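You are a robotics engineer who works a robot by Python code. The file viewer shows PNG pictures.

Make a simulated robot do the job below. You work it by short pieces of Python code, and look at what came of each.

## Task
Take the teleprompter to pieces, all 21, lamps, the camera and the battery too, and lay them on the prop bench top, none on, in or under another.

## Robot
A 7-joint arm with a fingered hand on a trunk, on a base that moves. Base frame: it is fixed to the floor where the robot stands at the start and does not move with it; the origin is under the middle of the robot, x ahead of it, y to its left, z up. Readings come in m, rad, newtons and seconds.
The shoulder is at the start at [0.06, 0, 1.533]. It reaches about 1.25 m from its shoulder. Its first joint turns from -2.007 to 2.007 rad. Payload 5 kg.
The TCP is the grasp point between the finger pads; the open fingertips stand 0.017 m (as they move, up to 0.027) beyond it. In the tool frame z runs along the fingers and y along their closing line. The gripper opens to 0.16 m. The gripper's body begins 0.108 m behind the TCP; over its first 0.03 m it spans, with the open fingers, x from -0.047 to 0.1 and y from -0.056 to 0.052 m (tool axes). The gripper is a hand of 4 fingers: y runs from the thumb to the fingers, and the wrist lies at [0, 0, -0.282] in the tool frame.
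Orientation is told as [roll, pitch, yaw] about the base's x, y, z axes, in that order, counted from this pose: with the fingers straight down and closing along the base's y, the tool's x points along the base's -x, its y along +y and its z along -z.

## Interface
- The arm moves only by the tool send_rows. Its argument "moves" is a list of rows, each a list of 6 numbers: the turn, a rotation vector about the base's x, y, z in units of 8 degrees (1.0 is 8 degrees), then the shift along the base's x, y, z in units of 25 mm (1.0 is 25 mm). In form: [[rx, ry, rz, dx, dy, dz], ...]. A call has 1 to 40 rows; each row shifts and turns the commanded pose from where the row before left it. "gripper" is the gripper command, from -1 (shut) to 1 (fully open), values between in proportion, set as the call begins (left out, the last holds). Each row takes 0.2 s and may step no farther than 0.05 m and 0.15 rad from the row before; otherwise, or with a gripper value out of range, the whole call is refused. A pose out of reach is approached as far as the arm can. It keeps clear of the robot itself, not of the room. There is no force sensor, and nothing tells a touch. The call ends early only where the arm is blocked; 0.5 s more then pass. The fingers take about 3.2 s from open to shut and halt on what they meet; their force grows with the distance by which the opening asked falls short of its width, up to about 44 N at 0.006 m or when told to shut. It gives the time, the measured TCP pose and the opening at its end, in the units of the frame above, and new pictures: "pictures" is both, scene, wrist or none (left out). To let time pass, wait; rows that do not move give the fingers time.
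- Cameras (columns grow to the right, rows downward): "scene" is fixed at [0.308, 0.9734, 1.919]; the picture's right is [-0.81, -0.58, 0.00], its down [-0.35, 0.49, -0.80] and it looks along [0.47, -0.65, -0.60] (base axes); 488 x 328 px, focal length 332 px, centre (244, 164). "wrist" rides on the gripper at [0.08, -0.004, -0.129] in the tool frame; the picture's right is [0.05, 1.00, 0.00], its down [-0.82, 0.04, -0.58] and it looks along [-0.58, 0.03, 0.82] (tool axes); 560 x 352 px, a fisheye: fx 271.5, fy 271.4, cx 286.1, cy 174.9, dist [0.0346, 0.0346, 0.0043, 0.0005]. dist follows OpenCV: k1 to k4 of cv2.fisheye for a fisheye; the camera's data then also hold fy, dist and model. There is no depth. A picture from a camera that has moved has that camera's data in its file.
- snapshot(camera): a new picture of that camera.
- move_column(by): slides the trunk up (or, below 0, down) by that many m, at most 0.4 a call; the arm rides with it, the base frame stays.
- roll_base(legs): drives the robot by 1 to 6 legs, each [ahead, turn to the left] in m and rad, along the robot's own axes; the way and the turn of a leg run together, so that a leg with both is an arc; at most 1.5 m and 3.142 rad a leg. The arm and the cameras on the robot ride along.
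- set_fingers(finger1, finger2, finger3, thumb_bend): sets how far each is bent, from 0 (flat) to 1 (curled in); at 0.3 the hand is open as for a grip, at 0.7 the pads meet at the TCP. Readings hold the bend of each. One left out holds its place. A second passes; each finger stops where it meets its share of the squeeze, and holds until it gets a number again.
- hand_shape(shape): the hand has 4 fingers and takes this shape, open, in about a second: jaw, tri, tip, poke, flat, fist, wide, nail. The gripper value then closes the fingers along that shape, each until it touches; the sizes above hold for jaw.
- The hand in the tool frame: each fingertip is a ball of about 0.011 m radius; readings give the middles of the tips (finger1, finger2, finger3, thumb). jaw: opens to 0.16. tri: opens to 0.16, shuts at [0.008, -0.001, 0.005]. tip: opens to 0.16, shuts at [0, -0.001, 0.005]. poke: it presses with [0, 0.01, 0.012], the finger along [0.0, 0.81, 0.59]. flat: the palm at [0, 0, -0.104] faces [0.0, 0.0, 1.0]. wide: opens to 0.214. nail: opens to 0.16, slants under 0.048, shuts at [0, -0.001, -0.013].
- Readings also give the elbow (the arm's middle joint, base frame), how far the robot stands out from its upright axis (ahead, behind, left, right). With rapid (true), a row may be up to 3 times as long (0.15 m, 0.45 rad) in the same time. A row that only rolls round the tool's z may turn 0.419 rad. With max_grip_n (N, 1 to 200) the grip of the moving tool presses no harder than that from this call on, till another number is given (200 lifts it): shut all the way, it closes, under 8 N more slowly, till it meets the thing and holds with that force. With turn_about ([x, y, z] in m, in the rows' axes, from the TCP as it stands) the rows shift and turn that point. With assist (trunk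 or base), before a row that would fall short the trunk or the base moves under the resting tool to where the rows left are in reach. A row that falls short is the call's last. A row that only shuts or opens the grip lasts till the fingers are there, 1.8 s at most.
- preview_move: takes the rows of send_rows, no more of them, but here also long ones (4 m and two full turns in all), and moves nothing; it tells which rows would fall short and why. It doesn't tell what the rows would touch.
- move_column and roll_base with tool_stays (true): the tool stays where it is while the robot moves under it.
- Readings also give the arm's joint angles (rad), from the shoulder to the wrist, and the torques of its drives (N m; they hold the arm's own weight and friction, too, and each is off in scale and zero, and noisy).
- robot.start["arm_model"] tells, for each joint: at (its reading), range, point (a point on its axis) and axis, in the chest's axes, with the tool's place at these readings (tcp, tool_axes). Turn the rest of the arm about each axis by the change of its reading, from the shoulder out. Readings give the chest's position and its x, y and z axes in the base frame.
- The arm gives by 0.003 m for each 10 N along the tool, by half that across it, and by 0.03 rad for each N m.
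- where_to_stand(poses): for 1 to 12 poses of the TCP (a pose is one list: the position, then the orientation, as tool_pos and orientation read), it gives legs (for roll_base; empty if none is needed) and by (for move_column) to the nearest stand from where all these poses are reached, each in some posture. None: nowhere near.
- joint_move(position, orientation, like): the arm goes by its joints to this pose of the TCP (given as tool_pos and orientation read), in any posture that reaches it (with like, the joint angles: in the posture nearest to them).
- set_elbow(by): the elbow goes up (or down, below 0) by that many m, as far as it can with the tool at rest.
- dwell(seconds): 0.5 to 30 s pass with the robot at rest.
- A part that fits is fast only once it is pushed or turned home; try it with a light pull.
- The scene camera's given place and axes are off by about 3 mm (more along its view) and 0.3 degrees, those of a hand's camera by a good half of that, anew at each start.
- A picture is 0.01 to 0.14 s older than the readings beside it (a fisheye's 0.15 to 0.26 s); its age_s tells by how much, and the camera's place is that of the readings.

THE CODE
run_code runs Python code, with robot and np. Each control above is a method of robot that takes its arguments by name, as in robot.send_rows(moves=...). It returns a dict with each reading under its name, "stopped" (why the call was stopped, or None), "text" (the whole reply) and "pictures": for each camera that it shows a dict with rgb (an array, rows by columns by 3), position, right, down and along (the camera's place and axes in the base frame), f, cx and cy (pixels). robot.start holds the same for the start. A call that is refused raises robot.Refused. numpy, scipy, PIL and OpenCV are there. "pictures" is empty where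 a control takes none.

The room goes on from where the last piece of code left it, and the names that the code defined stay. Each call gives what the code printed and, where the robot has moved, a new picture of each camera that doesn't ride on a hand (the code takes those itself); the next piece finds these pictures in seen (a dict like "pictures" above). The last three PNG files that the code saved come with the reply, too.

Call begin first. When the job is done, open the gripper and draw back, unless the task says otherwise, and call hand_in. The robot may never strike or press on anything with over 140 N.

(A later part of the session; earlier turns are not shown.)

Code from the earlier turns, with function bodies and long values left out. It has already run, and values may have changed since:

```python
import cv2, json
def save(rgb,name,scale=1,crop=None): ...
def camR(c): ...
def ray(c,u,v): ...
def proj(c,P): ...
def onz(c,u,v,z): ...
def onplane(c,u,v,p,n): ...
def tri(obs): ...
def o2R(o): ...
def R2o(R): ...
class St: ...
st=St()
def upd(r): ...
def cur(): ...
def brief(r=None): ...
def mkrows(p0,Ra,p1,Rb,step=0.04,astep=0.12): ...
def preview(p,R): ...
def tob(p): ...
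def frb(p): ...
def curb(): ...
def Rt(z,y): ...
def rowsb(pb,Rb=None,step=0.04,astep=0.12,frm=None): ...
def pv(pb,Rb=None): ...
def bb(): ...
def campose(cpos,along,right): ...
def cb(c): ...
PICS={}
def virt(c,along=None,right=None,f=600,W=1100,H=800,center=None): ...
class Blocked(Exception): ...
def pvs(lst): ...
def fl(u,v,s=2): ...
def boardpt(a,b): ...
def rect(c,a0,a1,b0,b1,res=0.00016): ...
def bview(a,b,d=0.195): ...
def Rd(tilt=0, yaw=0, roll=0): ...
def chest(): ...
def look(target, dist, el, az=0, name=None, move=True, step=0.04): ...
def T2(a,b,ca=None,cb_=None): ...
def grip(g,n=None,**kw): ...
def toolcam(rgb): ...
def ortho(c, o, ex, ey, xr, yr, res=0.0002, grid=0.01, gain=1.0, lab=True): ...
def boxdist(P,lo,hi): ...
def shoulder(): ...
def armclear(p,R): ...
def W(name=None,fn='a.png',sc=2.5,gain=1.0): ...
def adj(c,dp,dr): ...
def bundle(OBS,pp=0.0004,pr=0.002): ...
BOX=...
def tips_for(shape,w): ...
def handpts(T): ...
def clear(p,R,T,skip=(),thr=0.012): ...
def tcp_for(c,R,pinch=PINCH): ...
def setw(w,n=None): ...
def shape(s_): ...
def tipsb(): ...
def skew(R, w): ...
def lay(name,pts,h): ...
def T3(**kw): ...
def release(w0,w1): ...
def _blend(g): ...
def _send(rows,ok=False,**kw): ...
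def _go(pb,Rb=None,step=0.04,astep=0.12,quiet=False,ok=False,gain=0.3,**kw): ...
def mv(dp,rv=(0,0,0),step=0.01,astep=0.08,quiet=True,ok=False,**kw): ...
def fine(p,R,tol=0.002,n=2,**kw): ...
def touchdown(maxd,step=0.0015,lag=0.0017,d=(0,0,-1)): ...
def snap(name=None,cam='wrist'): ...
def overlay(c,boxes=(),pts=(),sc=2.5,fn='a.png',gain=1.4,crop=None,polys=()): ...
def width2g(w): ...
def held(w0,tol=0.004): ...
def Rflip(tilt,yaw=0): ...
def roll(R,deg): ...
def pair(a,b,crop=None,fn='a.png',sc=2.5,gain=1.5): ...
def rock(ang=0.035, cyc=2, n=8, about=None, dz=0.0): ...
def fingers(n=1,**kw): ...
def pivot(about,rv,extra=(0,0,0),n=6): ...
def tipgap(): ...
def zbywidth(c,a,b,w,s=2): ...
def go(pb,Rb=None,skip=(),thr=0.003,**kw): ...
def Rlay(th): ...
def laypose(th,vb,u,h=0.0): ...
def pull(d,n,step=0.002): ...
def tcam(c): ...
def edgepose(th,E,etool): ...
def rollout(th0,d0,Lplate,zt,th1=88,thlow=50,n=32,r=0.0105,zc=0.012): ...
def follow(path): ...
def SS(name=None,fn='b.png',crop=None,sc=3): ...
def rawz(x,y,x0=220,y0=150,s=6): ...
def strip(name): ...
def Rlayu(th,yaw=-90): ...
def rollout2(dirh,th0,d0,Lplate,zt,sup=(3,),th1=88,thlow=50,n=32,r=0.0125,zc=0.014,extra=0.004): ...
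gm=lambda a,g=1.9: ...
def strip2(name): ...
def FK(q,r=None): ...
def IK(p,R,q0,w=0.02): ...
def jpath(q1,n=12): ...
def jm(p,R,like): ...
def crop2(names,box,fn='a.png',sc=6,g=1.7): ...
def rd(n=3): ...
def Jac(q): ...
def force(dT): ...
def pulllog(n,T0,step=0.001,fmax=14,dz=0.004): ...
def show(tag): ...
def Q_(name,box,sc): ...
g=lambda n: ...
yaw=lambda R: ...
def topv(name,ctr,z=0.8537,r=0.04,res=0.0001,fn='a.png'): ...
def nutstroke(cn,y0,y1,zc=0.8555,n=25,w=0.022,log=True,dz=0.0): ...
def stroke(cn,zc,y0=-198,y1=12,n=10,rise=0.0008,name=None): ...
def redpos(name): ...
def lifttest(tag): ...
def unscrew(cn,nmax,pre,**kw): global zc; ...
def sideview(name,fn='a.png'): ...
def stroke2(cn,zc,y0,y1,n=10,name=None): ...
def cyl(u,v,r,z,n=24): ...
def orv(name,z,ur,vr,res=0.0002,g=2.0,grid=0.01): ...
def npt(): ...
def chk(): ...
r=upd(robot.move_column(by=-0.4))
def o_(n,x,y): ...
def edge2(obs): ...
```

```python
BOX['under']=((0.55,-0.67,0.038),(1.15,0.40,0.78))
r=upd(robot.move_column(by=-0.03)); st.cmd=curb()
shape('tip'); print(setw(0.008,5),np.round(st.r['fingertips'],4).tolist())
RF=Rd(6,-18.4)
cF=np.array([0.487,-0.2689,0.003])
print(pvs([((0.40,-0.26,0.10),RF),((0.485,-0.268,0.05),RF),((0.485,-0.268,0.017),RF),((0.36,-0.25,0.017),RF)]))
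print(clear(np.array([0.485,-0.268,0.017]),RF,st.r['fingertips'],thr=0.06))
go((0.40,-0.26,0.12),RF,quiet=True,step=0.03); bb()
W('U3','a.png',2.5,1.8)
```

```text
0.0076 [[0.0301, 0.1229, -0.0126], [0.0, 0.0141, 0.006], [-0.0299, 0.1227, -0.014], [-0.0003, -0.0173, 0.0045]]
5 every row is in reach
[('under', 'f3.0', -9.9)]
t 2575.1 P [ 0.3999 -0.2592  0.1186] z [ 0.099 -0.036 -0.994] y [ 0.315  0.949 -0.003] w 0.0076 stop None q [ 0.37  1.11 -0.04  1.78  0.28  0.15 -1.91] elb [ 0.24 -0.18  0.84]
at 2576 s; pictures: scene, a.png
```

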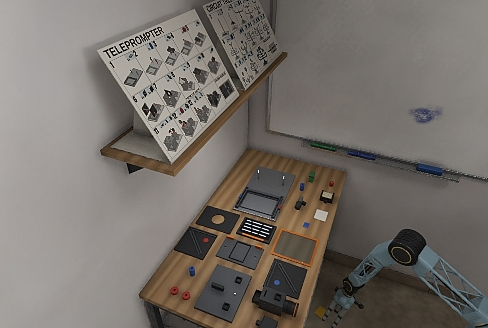

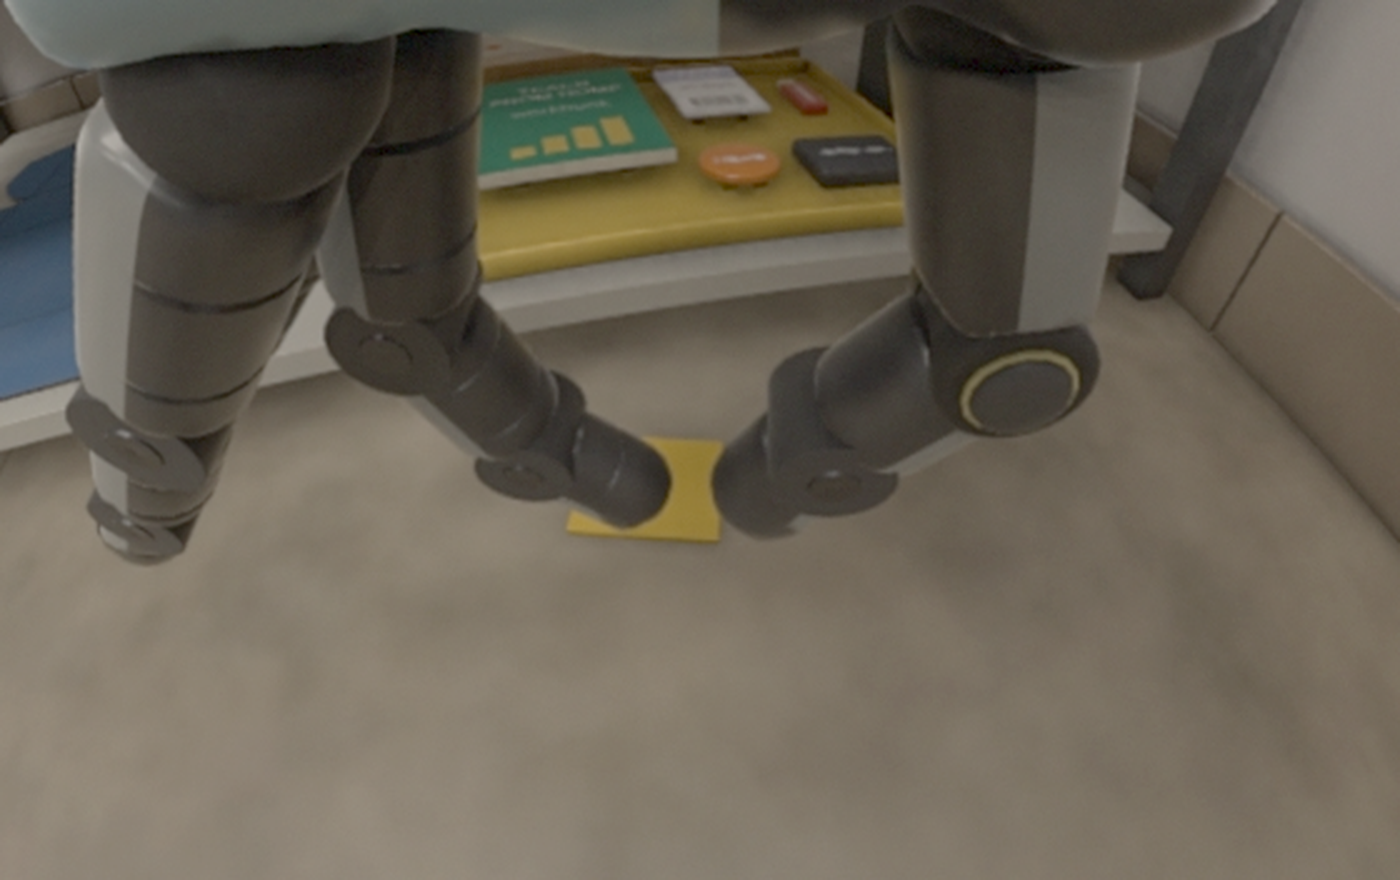

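```python
RF=Rd(3,10)
print(clear(np.array([0.482,-0.268,0.017]),RF,st.r['fingertips'],thr=0.06))
go((0.43,-0.27,0.09),RF,quiet=True,step=0.02); bb()
c=snap('U4')
save(orv('U4',0.003,(0.56,0.42),(-0.20,-0.34),res=0.00016,g=1.8),'a.png',1)
fine(np.array([0.482,-0.268,0.04]),RF,step=0.015)
c=snap('U5')
save(orv('U5',0.003,(0.56,0.42),(-0.20,-0.34),res=0.00016,g=1.8),'b.png',1)
```

```text
[('under', 'palm', 15.4)]
t 2577.1 P [ 0.4298 -0.2709  0.0901] z [ 0.05   0.008 -0.999] y [-0.174  0.985 -0.001] w 0.0076 stop None q [ 0.4   1.2  -0.    1.61  0.1   0.29 -2.24] elb [ 0.24 -0.2   0.79]
t 2579.1 P [ 0.4825 -0.267   0.0393] z [ 0.048  0.008 -0.999] y [-0.175  0.985 -0.001] w 0.0076 stop None q [ 0.37  1.34 -0.01  1.4   0.09  0.37 -2.2 ] elb [ 0.26 -0.19  0.73]
at 2580 s; pictures: scene, a.png, b.png
```

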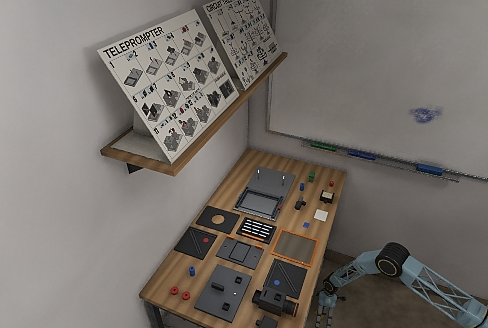

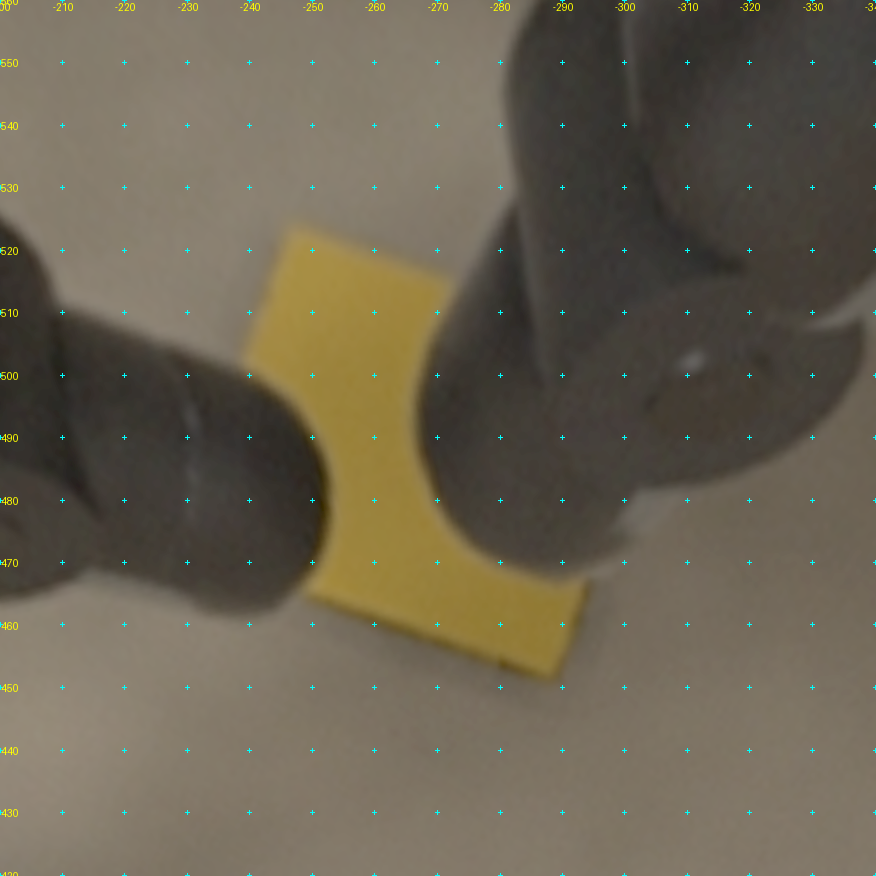

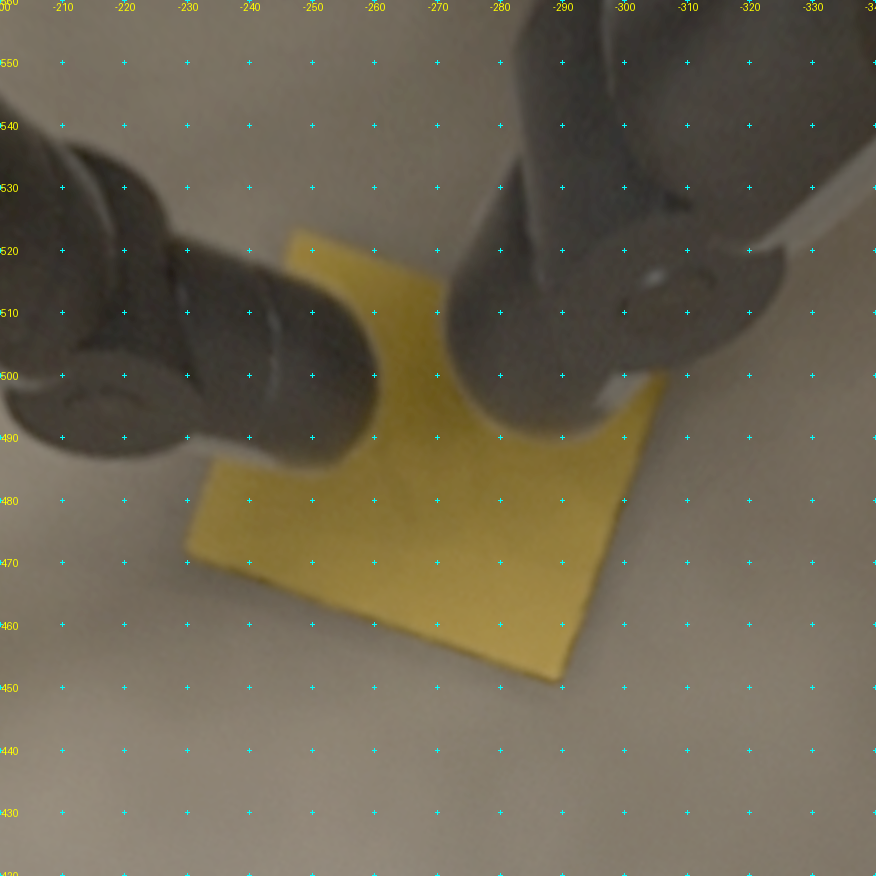

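```python
mv((0,0,-0.014),step=0.005)
P0,T0=rd(3)
for i in range(12):
    mv((0,0,-0.001)); P=show('dn')
    if P[2]-st.cmd[0][2]>0.0018 and i>2: break
print(tipsb().round(4))
snap('U6')
mv((-0.015,0,0),step=0.003); show('slid'); print(tipsb().round(4))
snap('U7')
save(np.hstack([orv(n,0.003,(0.54,0.42),(-0.21,-0.33),res=0.00016,g=1.8) for n in ('U6','U7')]),'a.png',1)
```

```text
dn [ 0.4827 -0.2677  0.0246] 0.2 [-1.1  0.1  2.2] 0.0314
dn [ 0.4817 -0.2681  0.0245] -0.7 [-1.8 -0.   3.3] 0.0314
dn [ 0.4816 -0.2681  0.0234] -0.6 [-0.8  0.9  1.6] 0.0314
dn [ 0.4817 -0.2684  0.0232] -1.4 [ 0.1 -0.1 -1.8] 0.0314
dn [ 0.4825 -0.2683  0.0227] -1.9 [ 0.6  0.2 -4.6] 0.0305
[[ 0.431  -0.1525  0.0334]
 [ 0.4803 -0.2544  0.0167]
 [ 0.49   -0.1424  0.0378]
 [ 0.4857 -0.2844  0.0188]]
slid [ 0.4685 -0.2683  0.0228] -2.0 [-0.5 -0.1 -4.2] 0.0301
[[ 0.417  -0.1526  0.0334]
 [ 0.4664 -0.2544  0.0168]
 [ 0.476  -0.1424  0.0378]
 [ 0.4714 -0.2841  0.019 ]]
at 2588 s; pictures: scene, a.png
```

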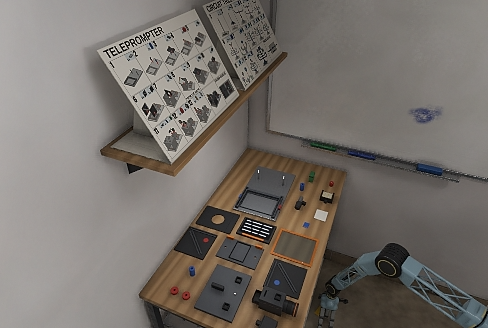

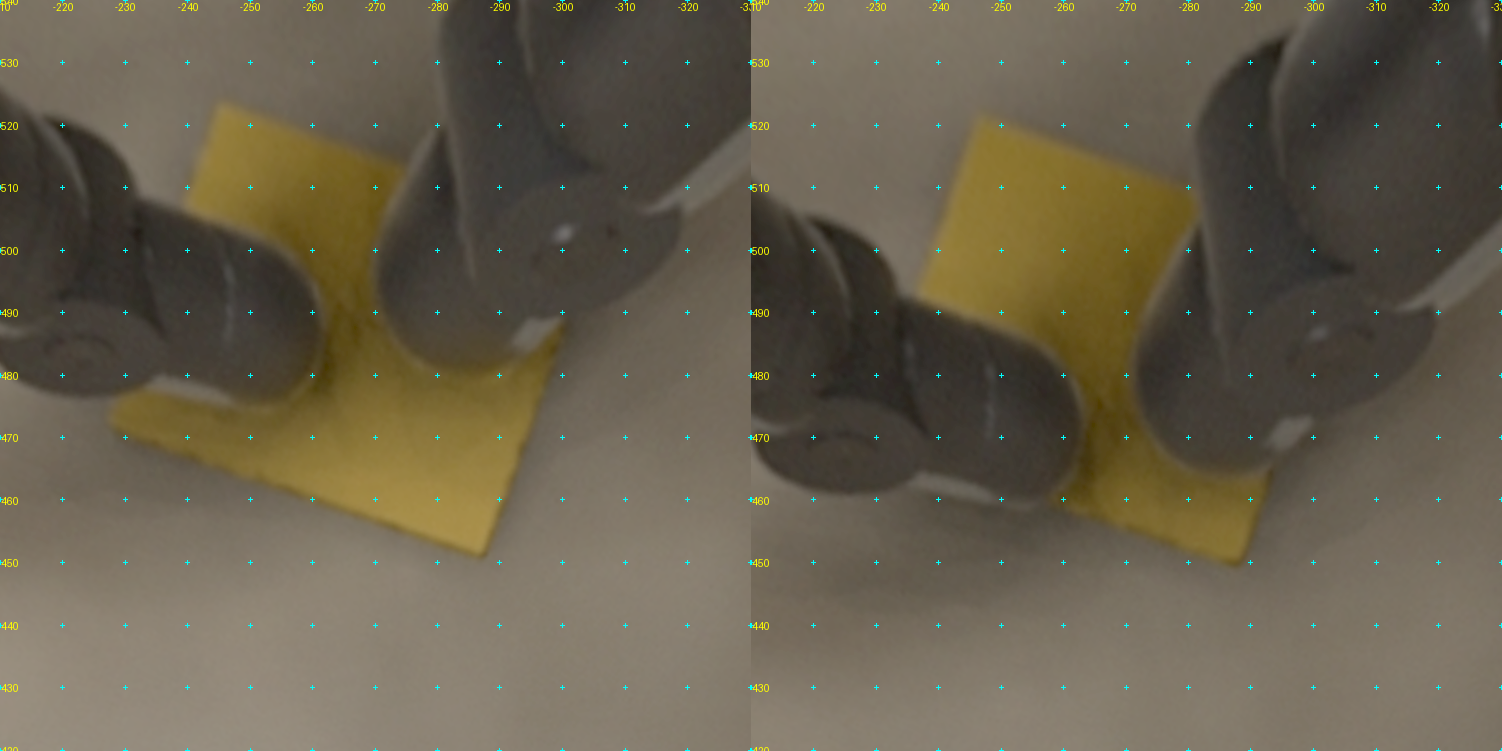

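```python
mv((0,0,0.015),step=0.005)
print(setw(0.068,5),np.round(st.r['fingertips'],4).tolist())
RF=Rd(3,-4)
tp=np.array([0.4825,-0.2668,0.03])
print(clear(tp-[0,0,0.013],RF,st.r['fingertips'],thr=0.06))
fine(tp,RF,step=0.01,tol=0.001)
mv((0,0,-0.006),step=0.003)
P0,T0=rd(3)
for i in range(12):
    mv((0,0,-0.001)); P=show('dn')
    if P[2]-st.cmd[0][2]>0.0016 and i>2: break
print(tipsb().round(4))
snap('U8')
save(orv('U8',0.003,(0.55,0.42),(-0.19,-0.35),res=0.00014,g=1.8),'a.png',1)
```

```text
0.0667 [[0.0301, 0.1229, -0.0126], [0.0002, 0.044, 0.0059], [-0.0299, 0.1227, -0.014], [-0.0002, -0.0463, 0.0046]]
[('under', 'wrist', 17.2)]
t 2592.8 P [ 0.4821 -0.2668  0.0298] z [ 0.049 -0.001 -0.999] y [0.067 0.998 0.002] w 0.0667 stop None q [ 0.33  1.35 -0.06  1.39  0.2   0.36 -2.03] elb [ 0.27 -0.17  0.72]
dn [ 0.4825 -0.2657  0.0242] -1.3 [-1.4 -0.5  1.7] 0.0903
dn [ 0.4831 -0.2668  0.0211] 0.8 [ 0.9 -1.2 -0.8] 0.0903
dn [ 0.4827 -0.2655  0.0204] 0.5 [ 1.3 -0.8 -2.1] 0.0903
dn [ 0.4828 -0.2667  0.0183] 1.6 [-1.7  0.2  2.1] 0.0903
dn [ 0.4831 -0.2665  0.0188] 0.1 [-1.3 -0.2  0.5] 0.0903
dn [ 0.4832 -0.2665  0.0186] -0.7 [ 2.4 -1.3 -5.4] 0.0903
dn [ 0.4832 -0.2659  0.0188] -1.9 [ 0.3  0.  -4.5] 0.0927
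[[ 0.4609 -0.1413  0.0308]
 [ 0.4866 -0.2208  0.0129]
 [ 0.5206 -0.1456  0.0351]
 [ 0.48   -0.3133  0.0149]]
at 2601 s; pictures: scene, a.png
```

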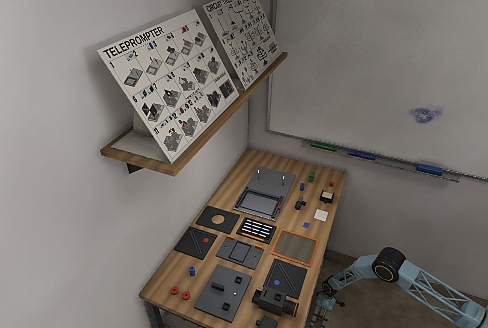

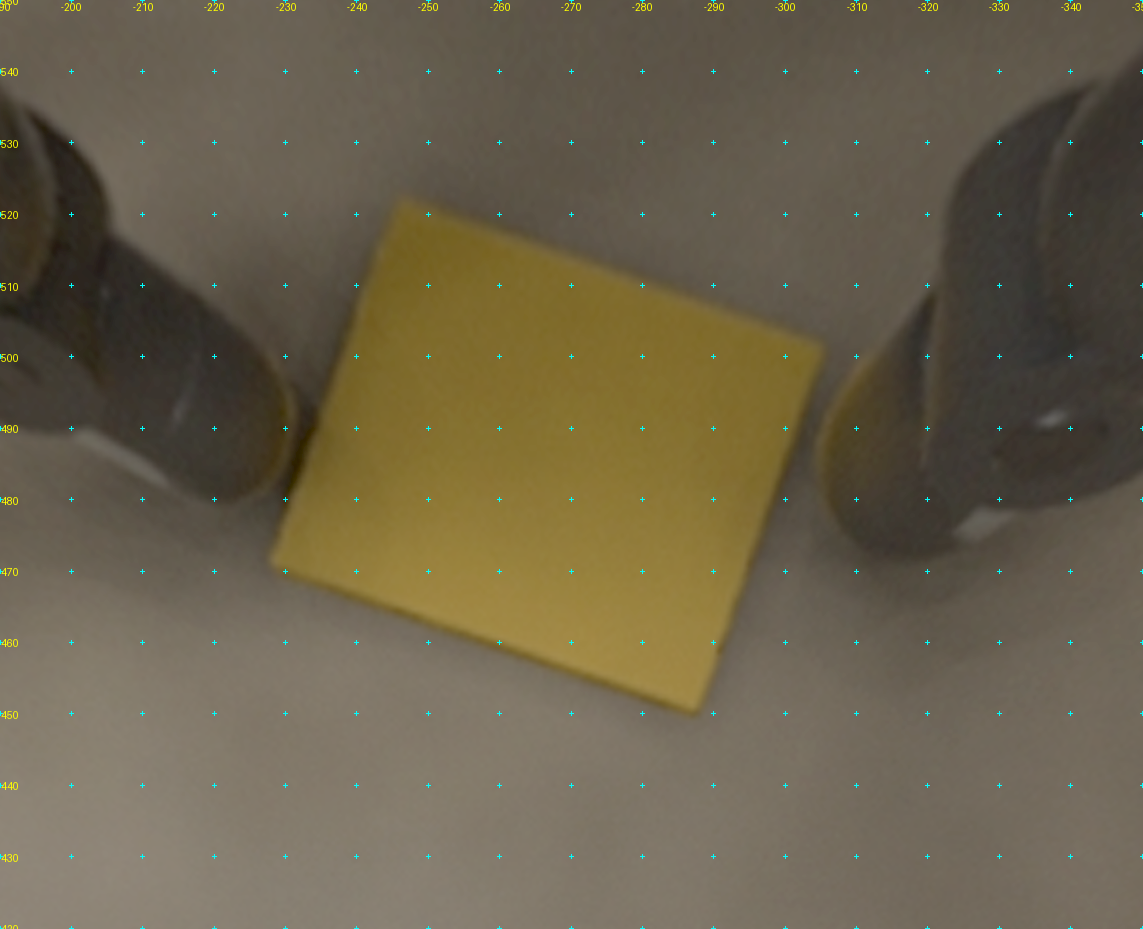

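```python
mv((0,0,0.0006))
ims=[]
for w in (0.058,0.052,0.046):
    grip(width2g(w),5); show('w%.3f'%w); print(st.r['gripper_width'],tipsb()[[1,3]].round(4).tolist(),np.round(st.r['fingertips'][0],3))
    snap('U9'); ims.append(orv('U9',0.003,(0.535,0.435),(-0.205,-0.33),res=0.00022,g=1.8))
save(np.hstack(ims),'a.png',1)
```

```text
w0.058 [ 0.4827 -0.2683  0.0179] -0.4 [ 0.6 -1.9 -4.5] 0.0792
0.0567 [[0.4862, -0.2297, 0.0116], [0.4798, -0.3087, 0.0135]] [ 0.03   0.124 -0.014]
w0.052 [ 0.4832 -0.2665  0.0184] -0.9 [ 0.5  0.4 -3.9] 0.071
0.0492 [[0.4857, -0.2325, 0.0124], [0.4813, -0.3034, 0.0139]] [ 0.031  0.119 -0.01 ]
w0.046 [ 0.4832 -0.2666  0.0186] -1.1 [-1.3  0.2 -3. ] 0.0683
0.0451 [[0.4853, -0.2338, 0.0133], [0.4811, -0.302, 0.0151]] [ 0.03   0.116 -0.007]
at 2608 s; pictures: scene, a.png
```

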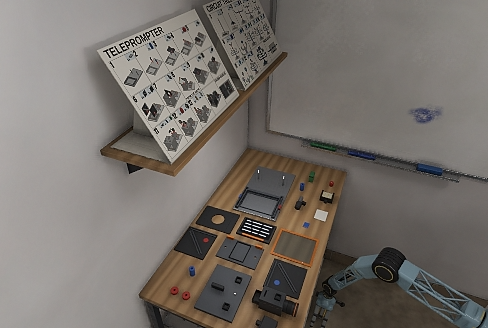

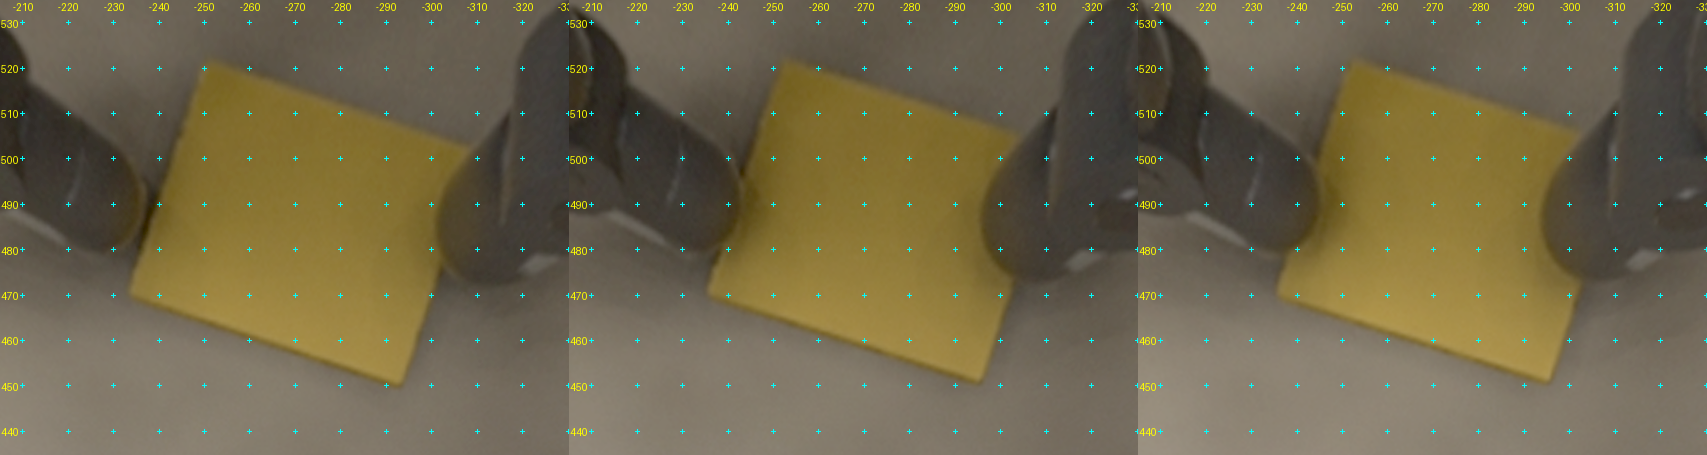

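```python
mv((-0.015,0,0),step=0.003); show('slid'); print(tipsb().round(4),st.r['gripper_width'])
snap('U10')
save(np.hstack([orv(n,0.003,(0.535,0.42),(-0.205,-0.33),res=0.00016,g=1.8) for n in ('U9','U10')]),'a.png',1)
```

```text
slid [ 0.4693 -0.2689  0.0193] -1.8 [-0.4 -0.9 -6.6] 0.067
[[ 0.4473 -0.1473  0.0286]
 [ 0.4718 -0.2363  0.0136]
 [ 0.5061 -0.1528  0.0301]
 [ 0.4672 -0.3032  0.0149]] 0.0441
at 2610 s; pictures: scene, a.png
```

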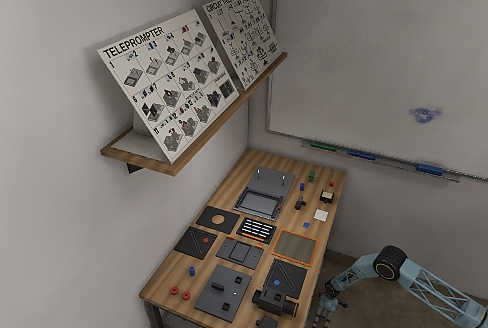

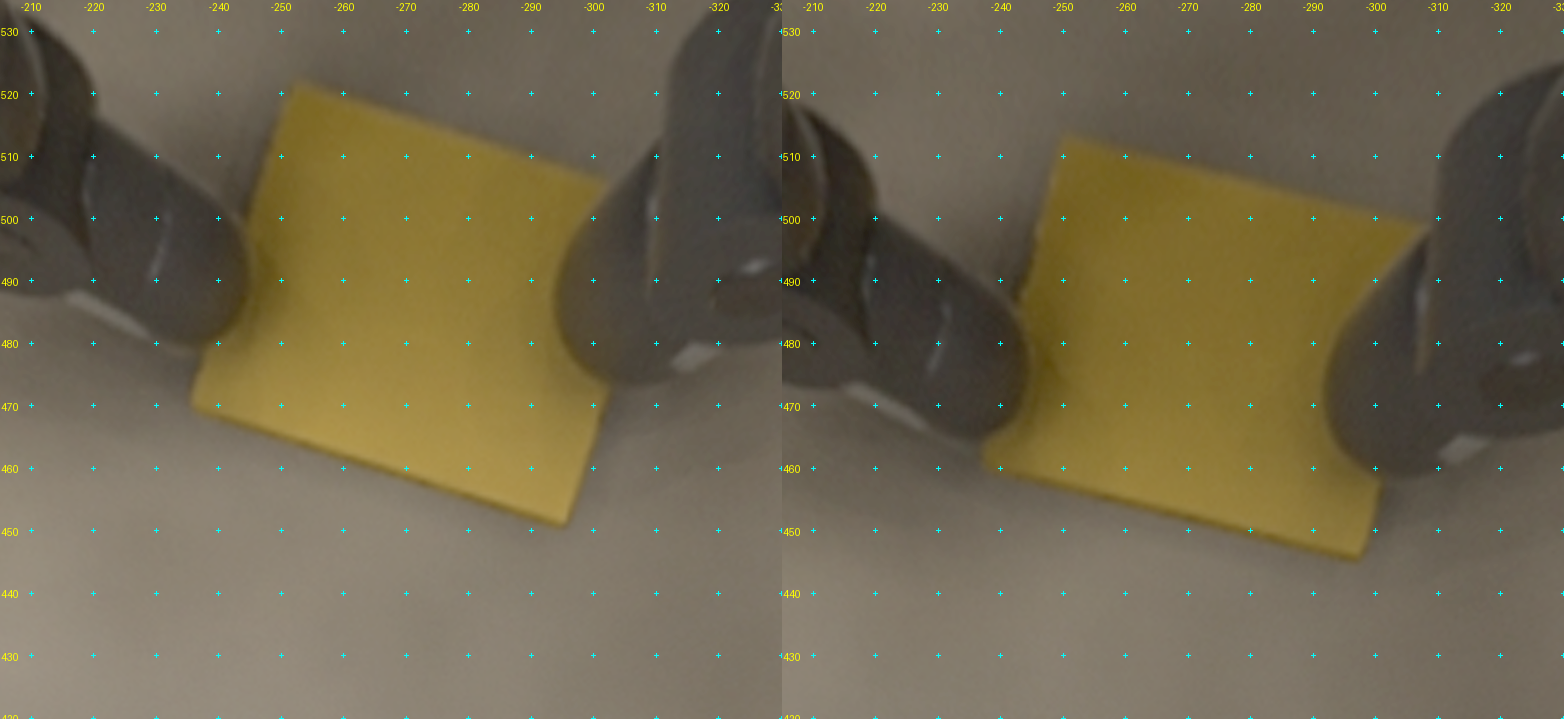

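```python
mv((0,0,0.001)); grip(width2g(0.056)); mv((0,0,0.025),step=0.006)
shape('nail'); print(setw(0.062,5),np.round(st.r['fingertips'],4).tolist())
RF=Rd(1,-9)
fine(np.array([0.478,-0.274,0.035]),RF,step=0.01,tol=0.001)
snap('U11')
def ycorners(name,ctr,r=0.07,z=0.003,res=0.0002):
    ur=(ctr[0]+r,ctr[0]-r); vr=(ctr[1]+r,ctr[1]-r)
    a=ortho(PICS[name],(0,0,z),(0,1,0),(1,0,0),vr,ur,res=res,grid=0).astype(float)
    a=cv2.GaussianBlur(a,(0,0),2); y=(a[...,0]+a[...,1])/2-a[...,2]; y=y/(a.sum(2)/3+1)
    thr=(np.median(y)+np.percentile(y,97))/2; m=(y>thr).astype(np.uint8)
    n,lab,stt,_=cv2.connectedComponentsWithStats(m); k=1+stt[1:,4].argmax(); ys,xs=np.nonzero(lab==k)
    P=np.stack([ur[0]-ys*res,vr[0]-xs*res],1).astype(np.float32)
    (cx,cy),(w,h),ang=cv2.minAreaRect(P*1000)
    print(name,'centre',round(cx,1),round(cy,1),'size',round(w,1),round(h,1),'angle',round(ang,1),'fill',round(len(P)*res*res*1e6/(w*h),2))
    return np.array([cx,cy])/1000,(w,h),ang
ycorners('U11',(0.478,-0.274))
save(orv('U11',0.003,(0.55,0.42),(-0.19,-0.35),res=0.00014,g=1.8),'a.png',1)
```

```text
0.0618 [[0.0302, 0.1251, -0.0147], [0.0009, 0.0408, -0.0014], [-0.0294, 0.1254, -0.0152], [0.0003, -0.0432, -0.0035]]
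t 2618.0 P [ 0.4782 -0.2742  0.035 ] z [ 0.021 -0.    -1.   ] y [0.156 0.988 0.003] w 0.0618 stop None q [ 0.32  1.35 -0.08  1.37  0.22  0.41 -1.95] elb [ 0.27 -0.17  0.72]
U11 centre 479.1 -274.2 size 64.1 55.7 angle 75.8 fill 0.98
at 2618 s; pictures: scene, a.png
```

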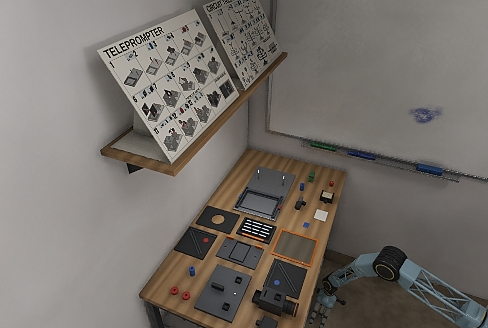

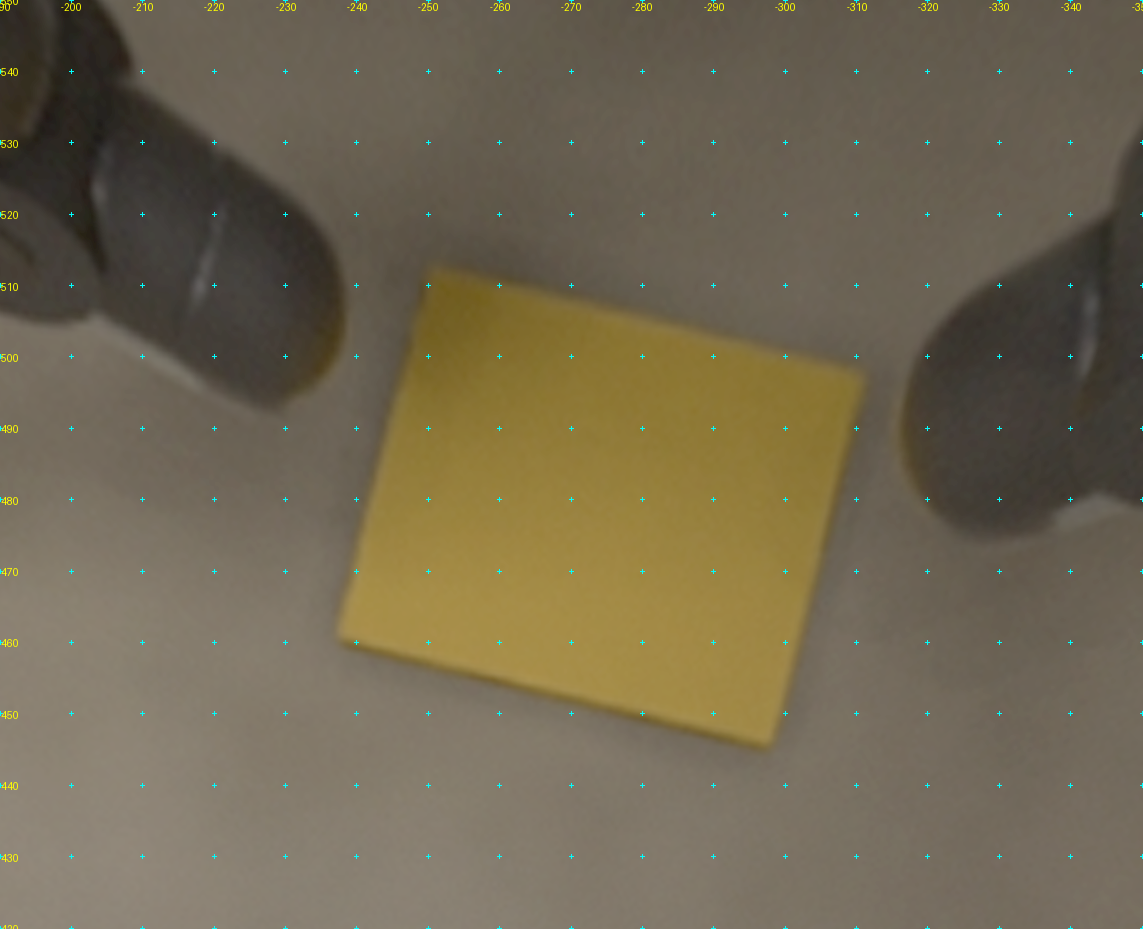

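```python
RF=Rd(1,-11)
tp=np.array([0.4795,-0.2732,0.02])
print(clear(tp-[0,0,0.016],RF,st.r['fingertips'],thr=0.06))
fine(tp,RF,step=0.005,tol=0.001)
mv((0,0,-0.004),step=0.002)
P0,T0=rd(3)
def down_to_floor(n=10,lag=0.0012,step=0.001):
    for i in range(n):
        mv((0,0,-step)); P,T=rd(1); F=force(T-T0); l=P[2]-st.cmd[0][2]
        print('  dn',P.round(4),round(l*1000,1),F,tipsb()[[1,3],2].round(4))
        if l>lag and F[2]<-2.0: break
down_to_floor()
snap('U12'); print(tipsb().round(4))
grip(width2g(0.057),5); print(st.r['gripper_width'],tipsb().round(4))
down_to_floor(6)
snap('U13'); print(tipsb().round(4))
save(np.hstack([orv(n,0.003,(0.53,0.43),(-0.21,-0.34),res=0.00016,g=1.8) for n in ('U12','U13')]),'a.png',1)
```

```text
[('under', 'f3.0', 9.2)]
t 2620.6 P [ 0.4805 -0.2735  0.0192] z [ 0.021 -0.004 -1.   ] y [0.193 0.981 0.   ] w 0.0618 stop None q [ 0.3   1.39 -0.1   1.34  0.27  0.4  -1.95] elb [ 0.27 -0.16  0.71]
  dn [ 0.4794 -0.2729  0.0157] 0.9 [-0.4 -0.   2.2] [0.0171 0.0192]
  dn [ 0.481  -0.2733  0.0154] 1.6 [-1.  -0.9  2.3] [0.0168 0.0189]
  dn [ 0.4798 -0.2745  0.0127] -0.1 [-0.5 -0.4  1.4] [0.0141 0.0162]
  dn [ 0.4795 -0.2713  0.0115] -0.3 [-1.2  0.8  1.8] [0.0128 0.0148]
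  dn [ 0.4796 -0.2714  0.0113] 0.5 [ 1.7 -1.4 -2.8] [0.0125 0.0147]
  dn [ 0.4797 -0.2715  0.0114] 1.6 [ 1.8 -1.2 -5.2] [0.0125 0.0149]
[[ 0.4741 -0.1429  0.0245]
 [ 0.4867 -0.2314  0.0124]
 [ 0.5326 -0.1541  0.0262]
 [ 0.4715 -0.3144  0.0148]]
0.059 [[ 0.4721 -0.1562  0.0136]
 [ 0.4867 -0.2395  0.0132]
 [ 0.5309 -0.1679  0.0147]
 [ 0.4726 -0.3104  0.0146]]
  dn [ 0.4804 -0.272   0.0093] 0.5 [ 2.2 -1.  -2.4] [0.0141 0.016 ]
  dn [ 0.4796 -0.2727  0.0088] 1.0 [-0.2  0.1  0.5] [0.0136 0.0155]
  dn [ 0.4797 -0.2728  0.0083] 1.5 [-0.5  0.6 -1.9] [0.013  0.0151]
  dn [ 0.4792 -0.2737  0.0072] 1.4 [-0.5 -0.2 -3.1] [0.0118 0.0153]
[[ 0.4739 -0.1455  0.0209]
 [ 0.4863 -0.2354  0.0118]
 [ 0.5317 -0.1577  0.022 ]
 [ 0.4719 -0.3127  0.0138]]
at 2633 s; pictures: scene, a.png
```

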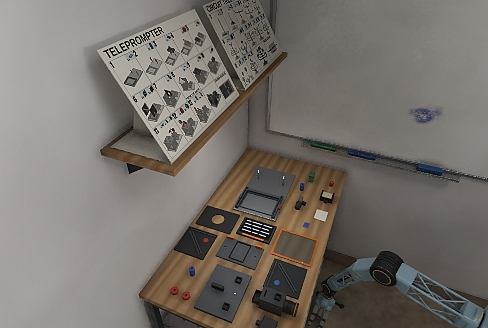

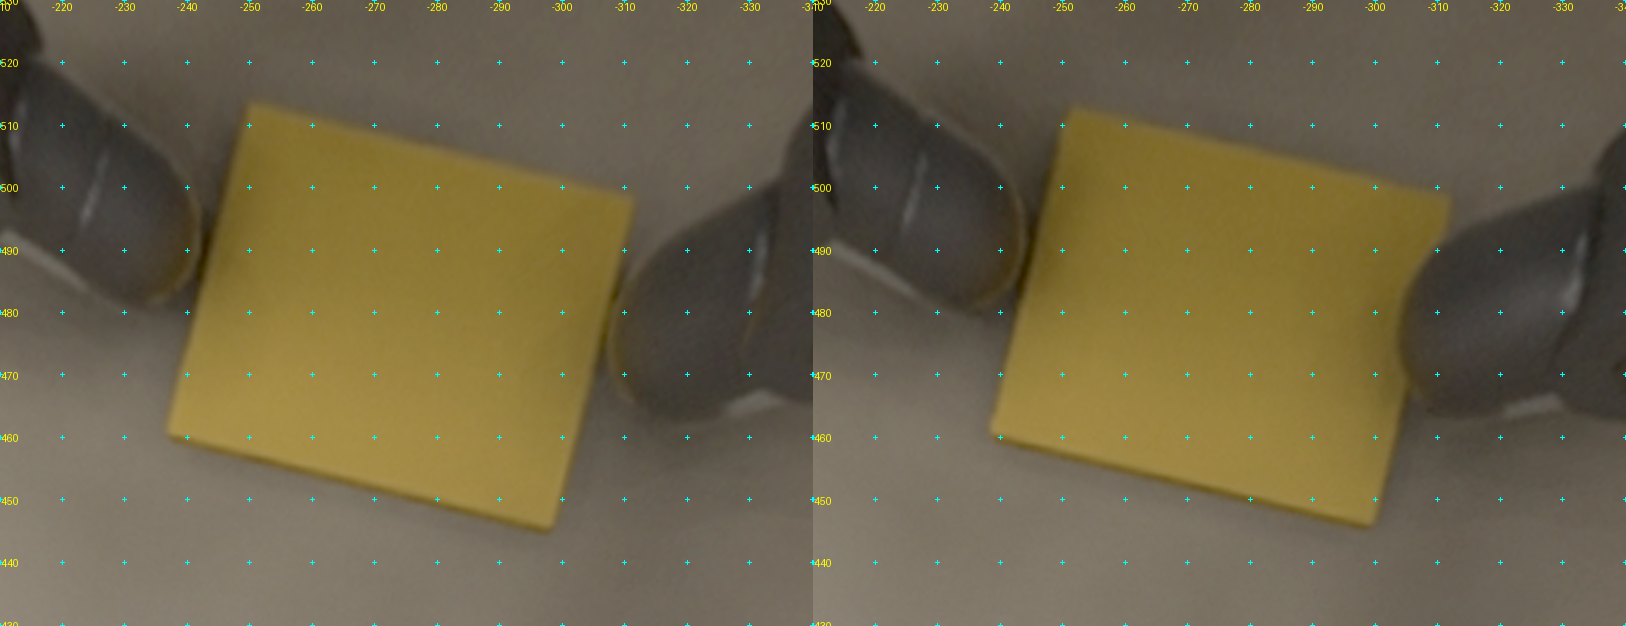

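```python
mv((0,0,-0.0005))
r=grip(-1,5); print(r['gripper_width'],tipgap(),tipsb().round(4))
snap('U14'); print(st.r['gripper_width'],tipgap(),tipsb().round(4))
mv((0,0,0.012),step=0.004); print(st.r['gripper_width'],tipgap(),tipsb().round(4))
snap('U15'); print(st.r['gripper_width'],tipgap())
crop2(['U13','U14','U15'],(170,140,390,290),'a.png',2.6,1.9)
```

```text
0.0003 0.020999999999999998 [[ 0.4725 -0.1438  0.0213]
 [ 0.4806 -0.2644  0.0172]
 [ 0.5311 -0.1564  0.0216]
 [ 0.4759 -0.2849  0.0191]]
0.0003 0.0201 [[ 0.4708 -0.1564  0.0101]
 [ 0.4798 -0.2656  0.0189]
 [ 0.5299 -0.167   0.0127]
 [ 0.4757 -0.2852  0.0204]]
0.0003 0.0201 [[ 0.4709 -0.1684  0.0145]
 [ 0.4821 -0.2659  0.0298]
 [ 0.5296 -0.1798  0.0151]
 [ 0.4779 -0.2855  0.0313]]
0.0003 0.0201
at 2638 s; pictures: scene, a.png
```

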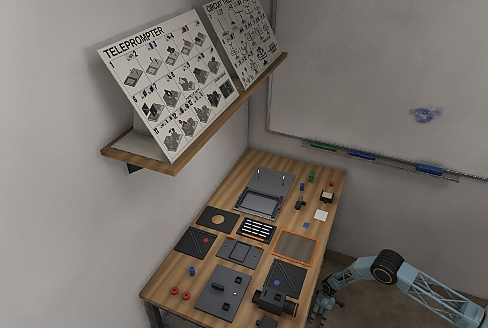

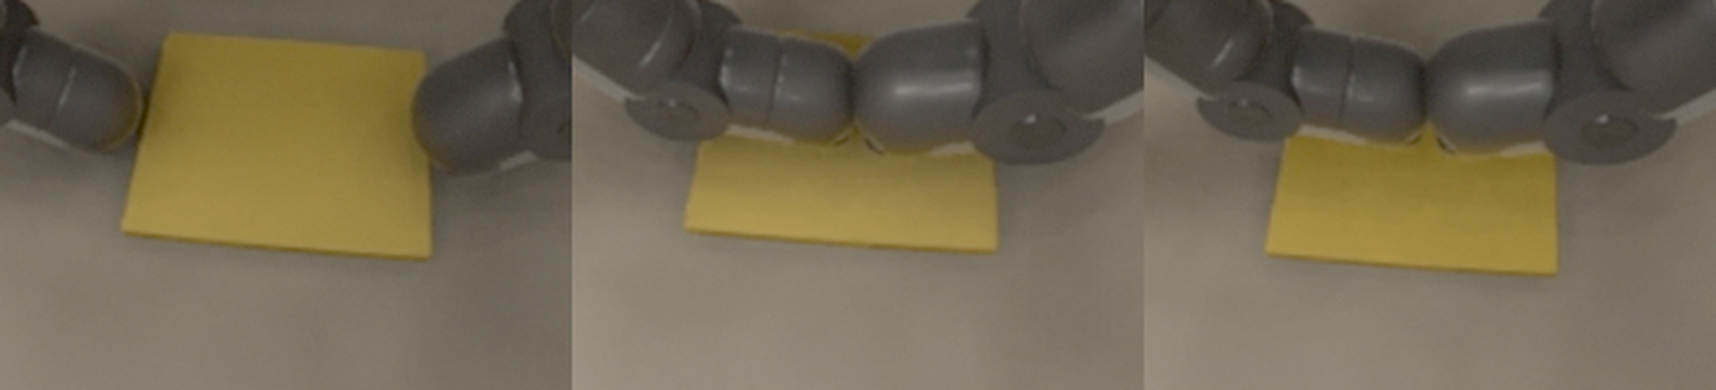

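```python
mv((0,0,0.012),step=0.004)
print(setw(0.062,5))
snap('U16'); ctr,sz,ang=ycorners('U16',(0.479,-0.275))
RF=Rd(1,-12)
tp=np.array([ctr[0]+0.0005,ctr[1]+0.001,0.016])
fine(tp,RF,step=0.005,tol=0.001)
P0,T0=rd(3)
down_to_floor()
print('start',tipgap(),tipsb()[[1,3]].round(4).tolist())
ims=[]
for k,(w,dz) in enumerate(((0.058,0.002),(0.054,0.003))):
    mv((0,0,-dz),step=0.001); grip(width2g(w),10); show('w%.3f'%w); print(st.r['gripper_width'],tipsb().round(4).tolist(),np.round(st.r['fingertips'],4)[[1,3]].tolist())
    snap('V%d'%k)
crop2(['V0','V1'],(170,140,390,290),'a.png',3.8,1.9)
```

```text
0.062
U16 centre 481.0 -273.1 size 65.1 55.7 angle 77.3 fill 0.98
Traceback (most recent call last):
  File "code296", line 6, in <module>
    fine(tp,RF,step=0.005,tol=0.001)
    ~~~~^^^^^^^^^^^^^^^^^^^^^^^^^^^^
  File "code57", line 29, in fine
    go(p,R,quiet=True,**kw)
    ~~^^^^^^^^^^^^^^^^^^^^^
  File "code103", line 9, in go
    if cl: raise Blocked('hand clearance %s at %.2f'%(cl,t))
           ^^^^^^^^^^^^^^^^^^^^^^^^^^^^^^^^^^^^^^^^^^^^^^^^^
Blocked: hand clearance [('under', 'f3.0', 2.5)] at 1.00
at 2641 s; pictures: scene
```

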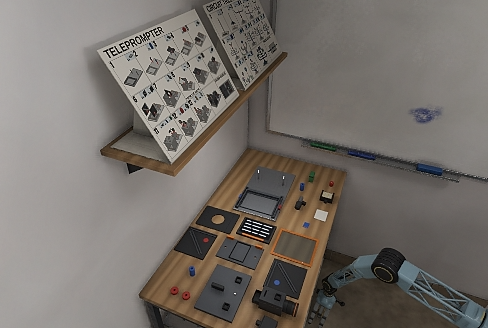

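```python
RF=Rd(1,-10)
tp=np.array([0.4795,ctr[1]+0.001,0.016])
fine(tp,RF,step=0.005,tol=0.001)
P0,T0=rd(3)
down_to_floor()
print('start',tipgap(),tipsb()[[1,3]].round(4).tolist())
for k,(w,dz) in enumerate(((0.058,0.002),(0.054,0.003))):
    mv((0,0,-dz),step=0.001); grip(width2g(w),10); show('w%.3f'%w); print(st.r['gripper_width'],tipsb().round(4).tolist(),np.round(st.r['fingertips'],4)[[1,3]].tolist())
    snap('V%d'%k)
crop2(['V0','V1'],(170,140,390,290),'a.png',3.8,1.9)
```

```text
t 2643.1 P [ 0.4786 -0.2709  0.015 ] z [ 0.018 -0.003 -1.   ] y [0.175 0.985 0.   ] w 0.062 stop None q [ 0.31  1.4  -0.1   1.34  0.25  0.4  -1.95] elb [ 0.27 -0.16  0.71]
  dn [ 0.4783 -0.2715  0.0147] 0.0 [-1.1 -0.8  0.8] [0.0156 0.0179]
  dn [ 0.4782 -0.2714  0.0126] -1.1 [0.  0.6 2.1] [0.0135 0.0158]
  dn [ 0.4782 -0.2712  0.0138] 1.1 [ 0.3 -0.4  0.2] [0.0147 0.017 ]
  dn [ 0.4782 -0.2712  0.0139] 2.2 [ 0.8 -1.1 -0.8] [0.0148 0.0171]
  dn [ 0.4783 -0.2712  0.0133] 2.6 [ 0.6 -0.1 -2. ] [0.0142 0.0165]
  dn [ 0.4783 -0.2713  0.0132] 3.5 [ 1.5 -0.5 -5. ] [0.0139 0.0166]
start 0.0849 [[0.4853, -0.2305, 0.0139], [0.4707, -0.3141, 0.0166]]
w0.058 [ 0.4786 -0.2709  0.0083] -0.6 [ 2.8  0.1 -3.6] 0.074
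0.0554 [[0.4669, -0.1606, 0.0095], [0.4843, -0.2356, 0.0143], [0.5258, -0.1726, 0.011], [0.471, -0.3084, 0.0159]] [[0.0005, 0.0358, -0.0058], [0.0008, -0.0382, -0.0079]]
w0.054 [ 0.4781 -0.2692  0.0053] -0.6 [ 0.  -2.1 -2.9] 0.0726
0.054 [[0.4678, -0.1563, 0.0073], [0.4842, -0.2353, 0.0122], [0.5262, -0.1683, 0.0092], [0.4717, -0.3068, 0.0138]] [[-0.0002, 0.0345, -0.0065], [-0.0005, -0.0381, -0.0089]]
at 2654 s; pictures: scene, a.png
```

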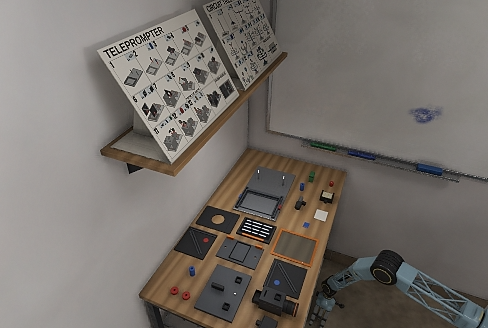

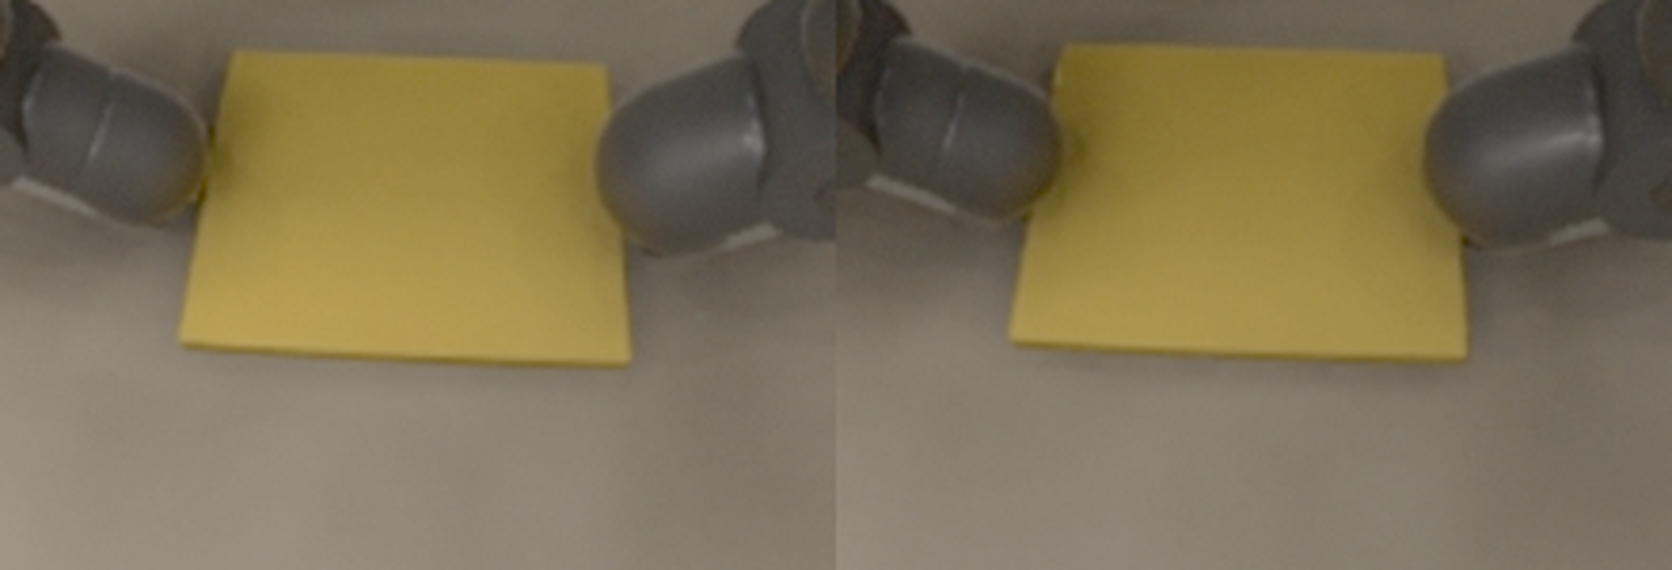

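```python
print(tipgap(),tipsb().round(4).tolist())
mv((0,0,0.007),step=0.002); print(st.r['gripper_width'],tipgap(),tipsb().round(4).tolist())
snap('V2'); print(st.r['gripper_width'],tipgap(),np.round(st.r['fingertips'],4).tolist())
crop2(['V1','V2'],(170,140,390,290),'a.png',3.8,1.9)
```

```text
0.07350000000000001 [[0.4695, -0.1565, 0.0105], [0.4849, -0.2371, 0.0134], [0.5282, -0.1663, 0.0125], [0.4718, -0.3094, 0.0157]]
0.0536 0.0757 [[0.4704, -0.1431, 0.0266], [0.4849, -0.2351, 0.0185], [0.5296, -0.1545, 0.0254], [0.4718, -0.3096, 0.0218]]
0.0536 0.0757 [[0.0302, 0.1247, -0.0149], [0.0, 0.0367, -0.0061], [-0.03, 0.1238, -0.0125], [-0.0002, -0.039, -0.0094]]
at 2656 s; pictures: scene, a.png
```

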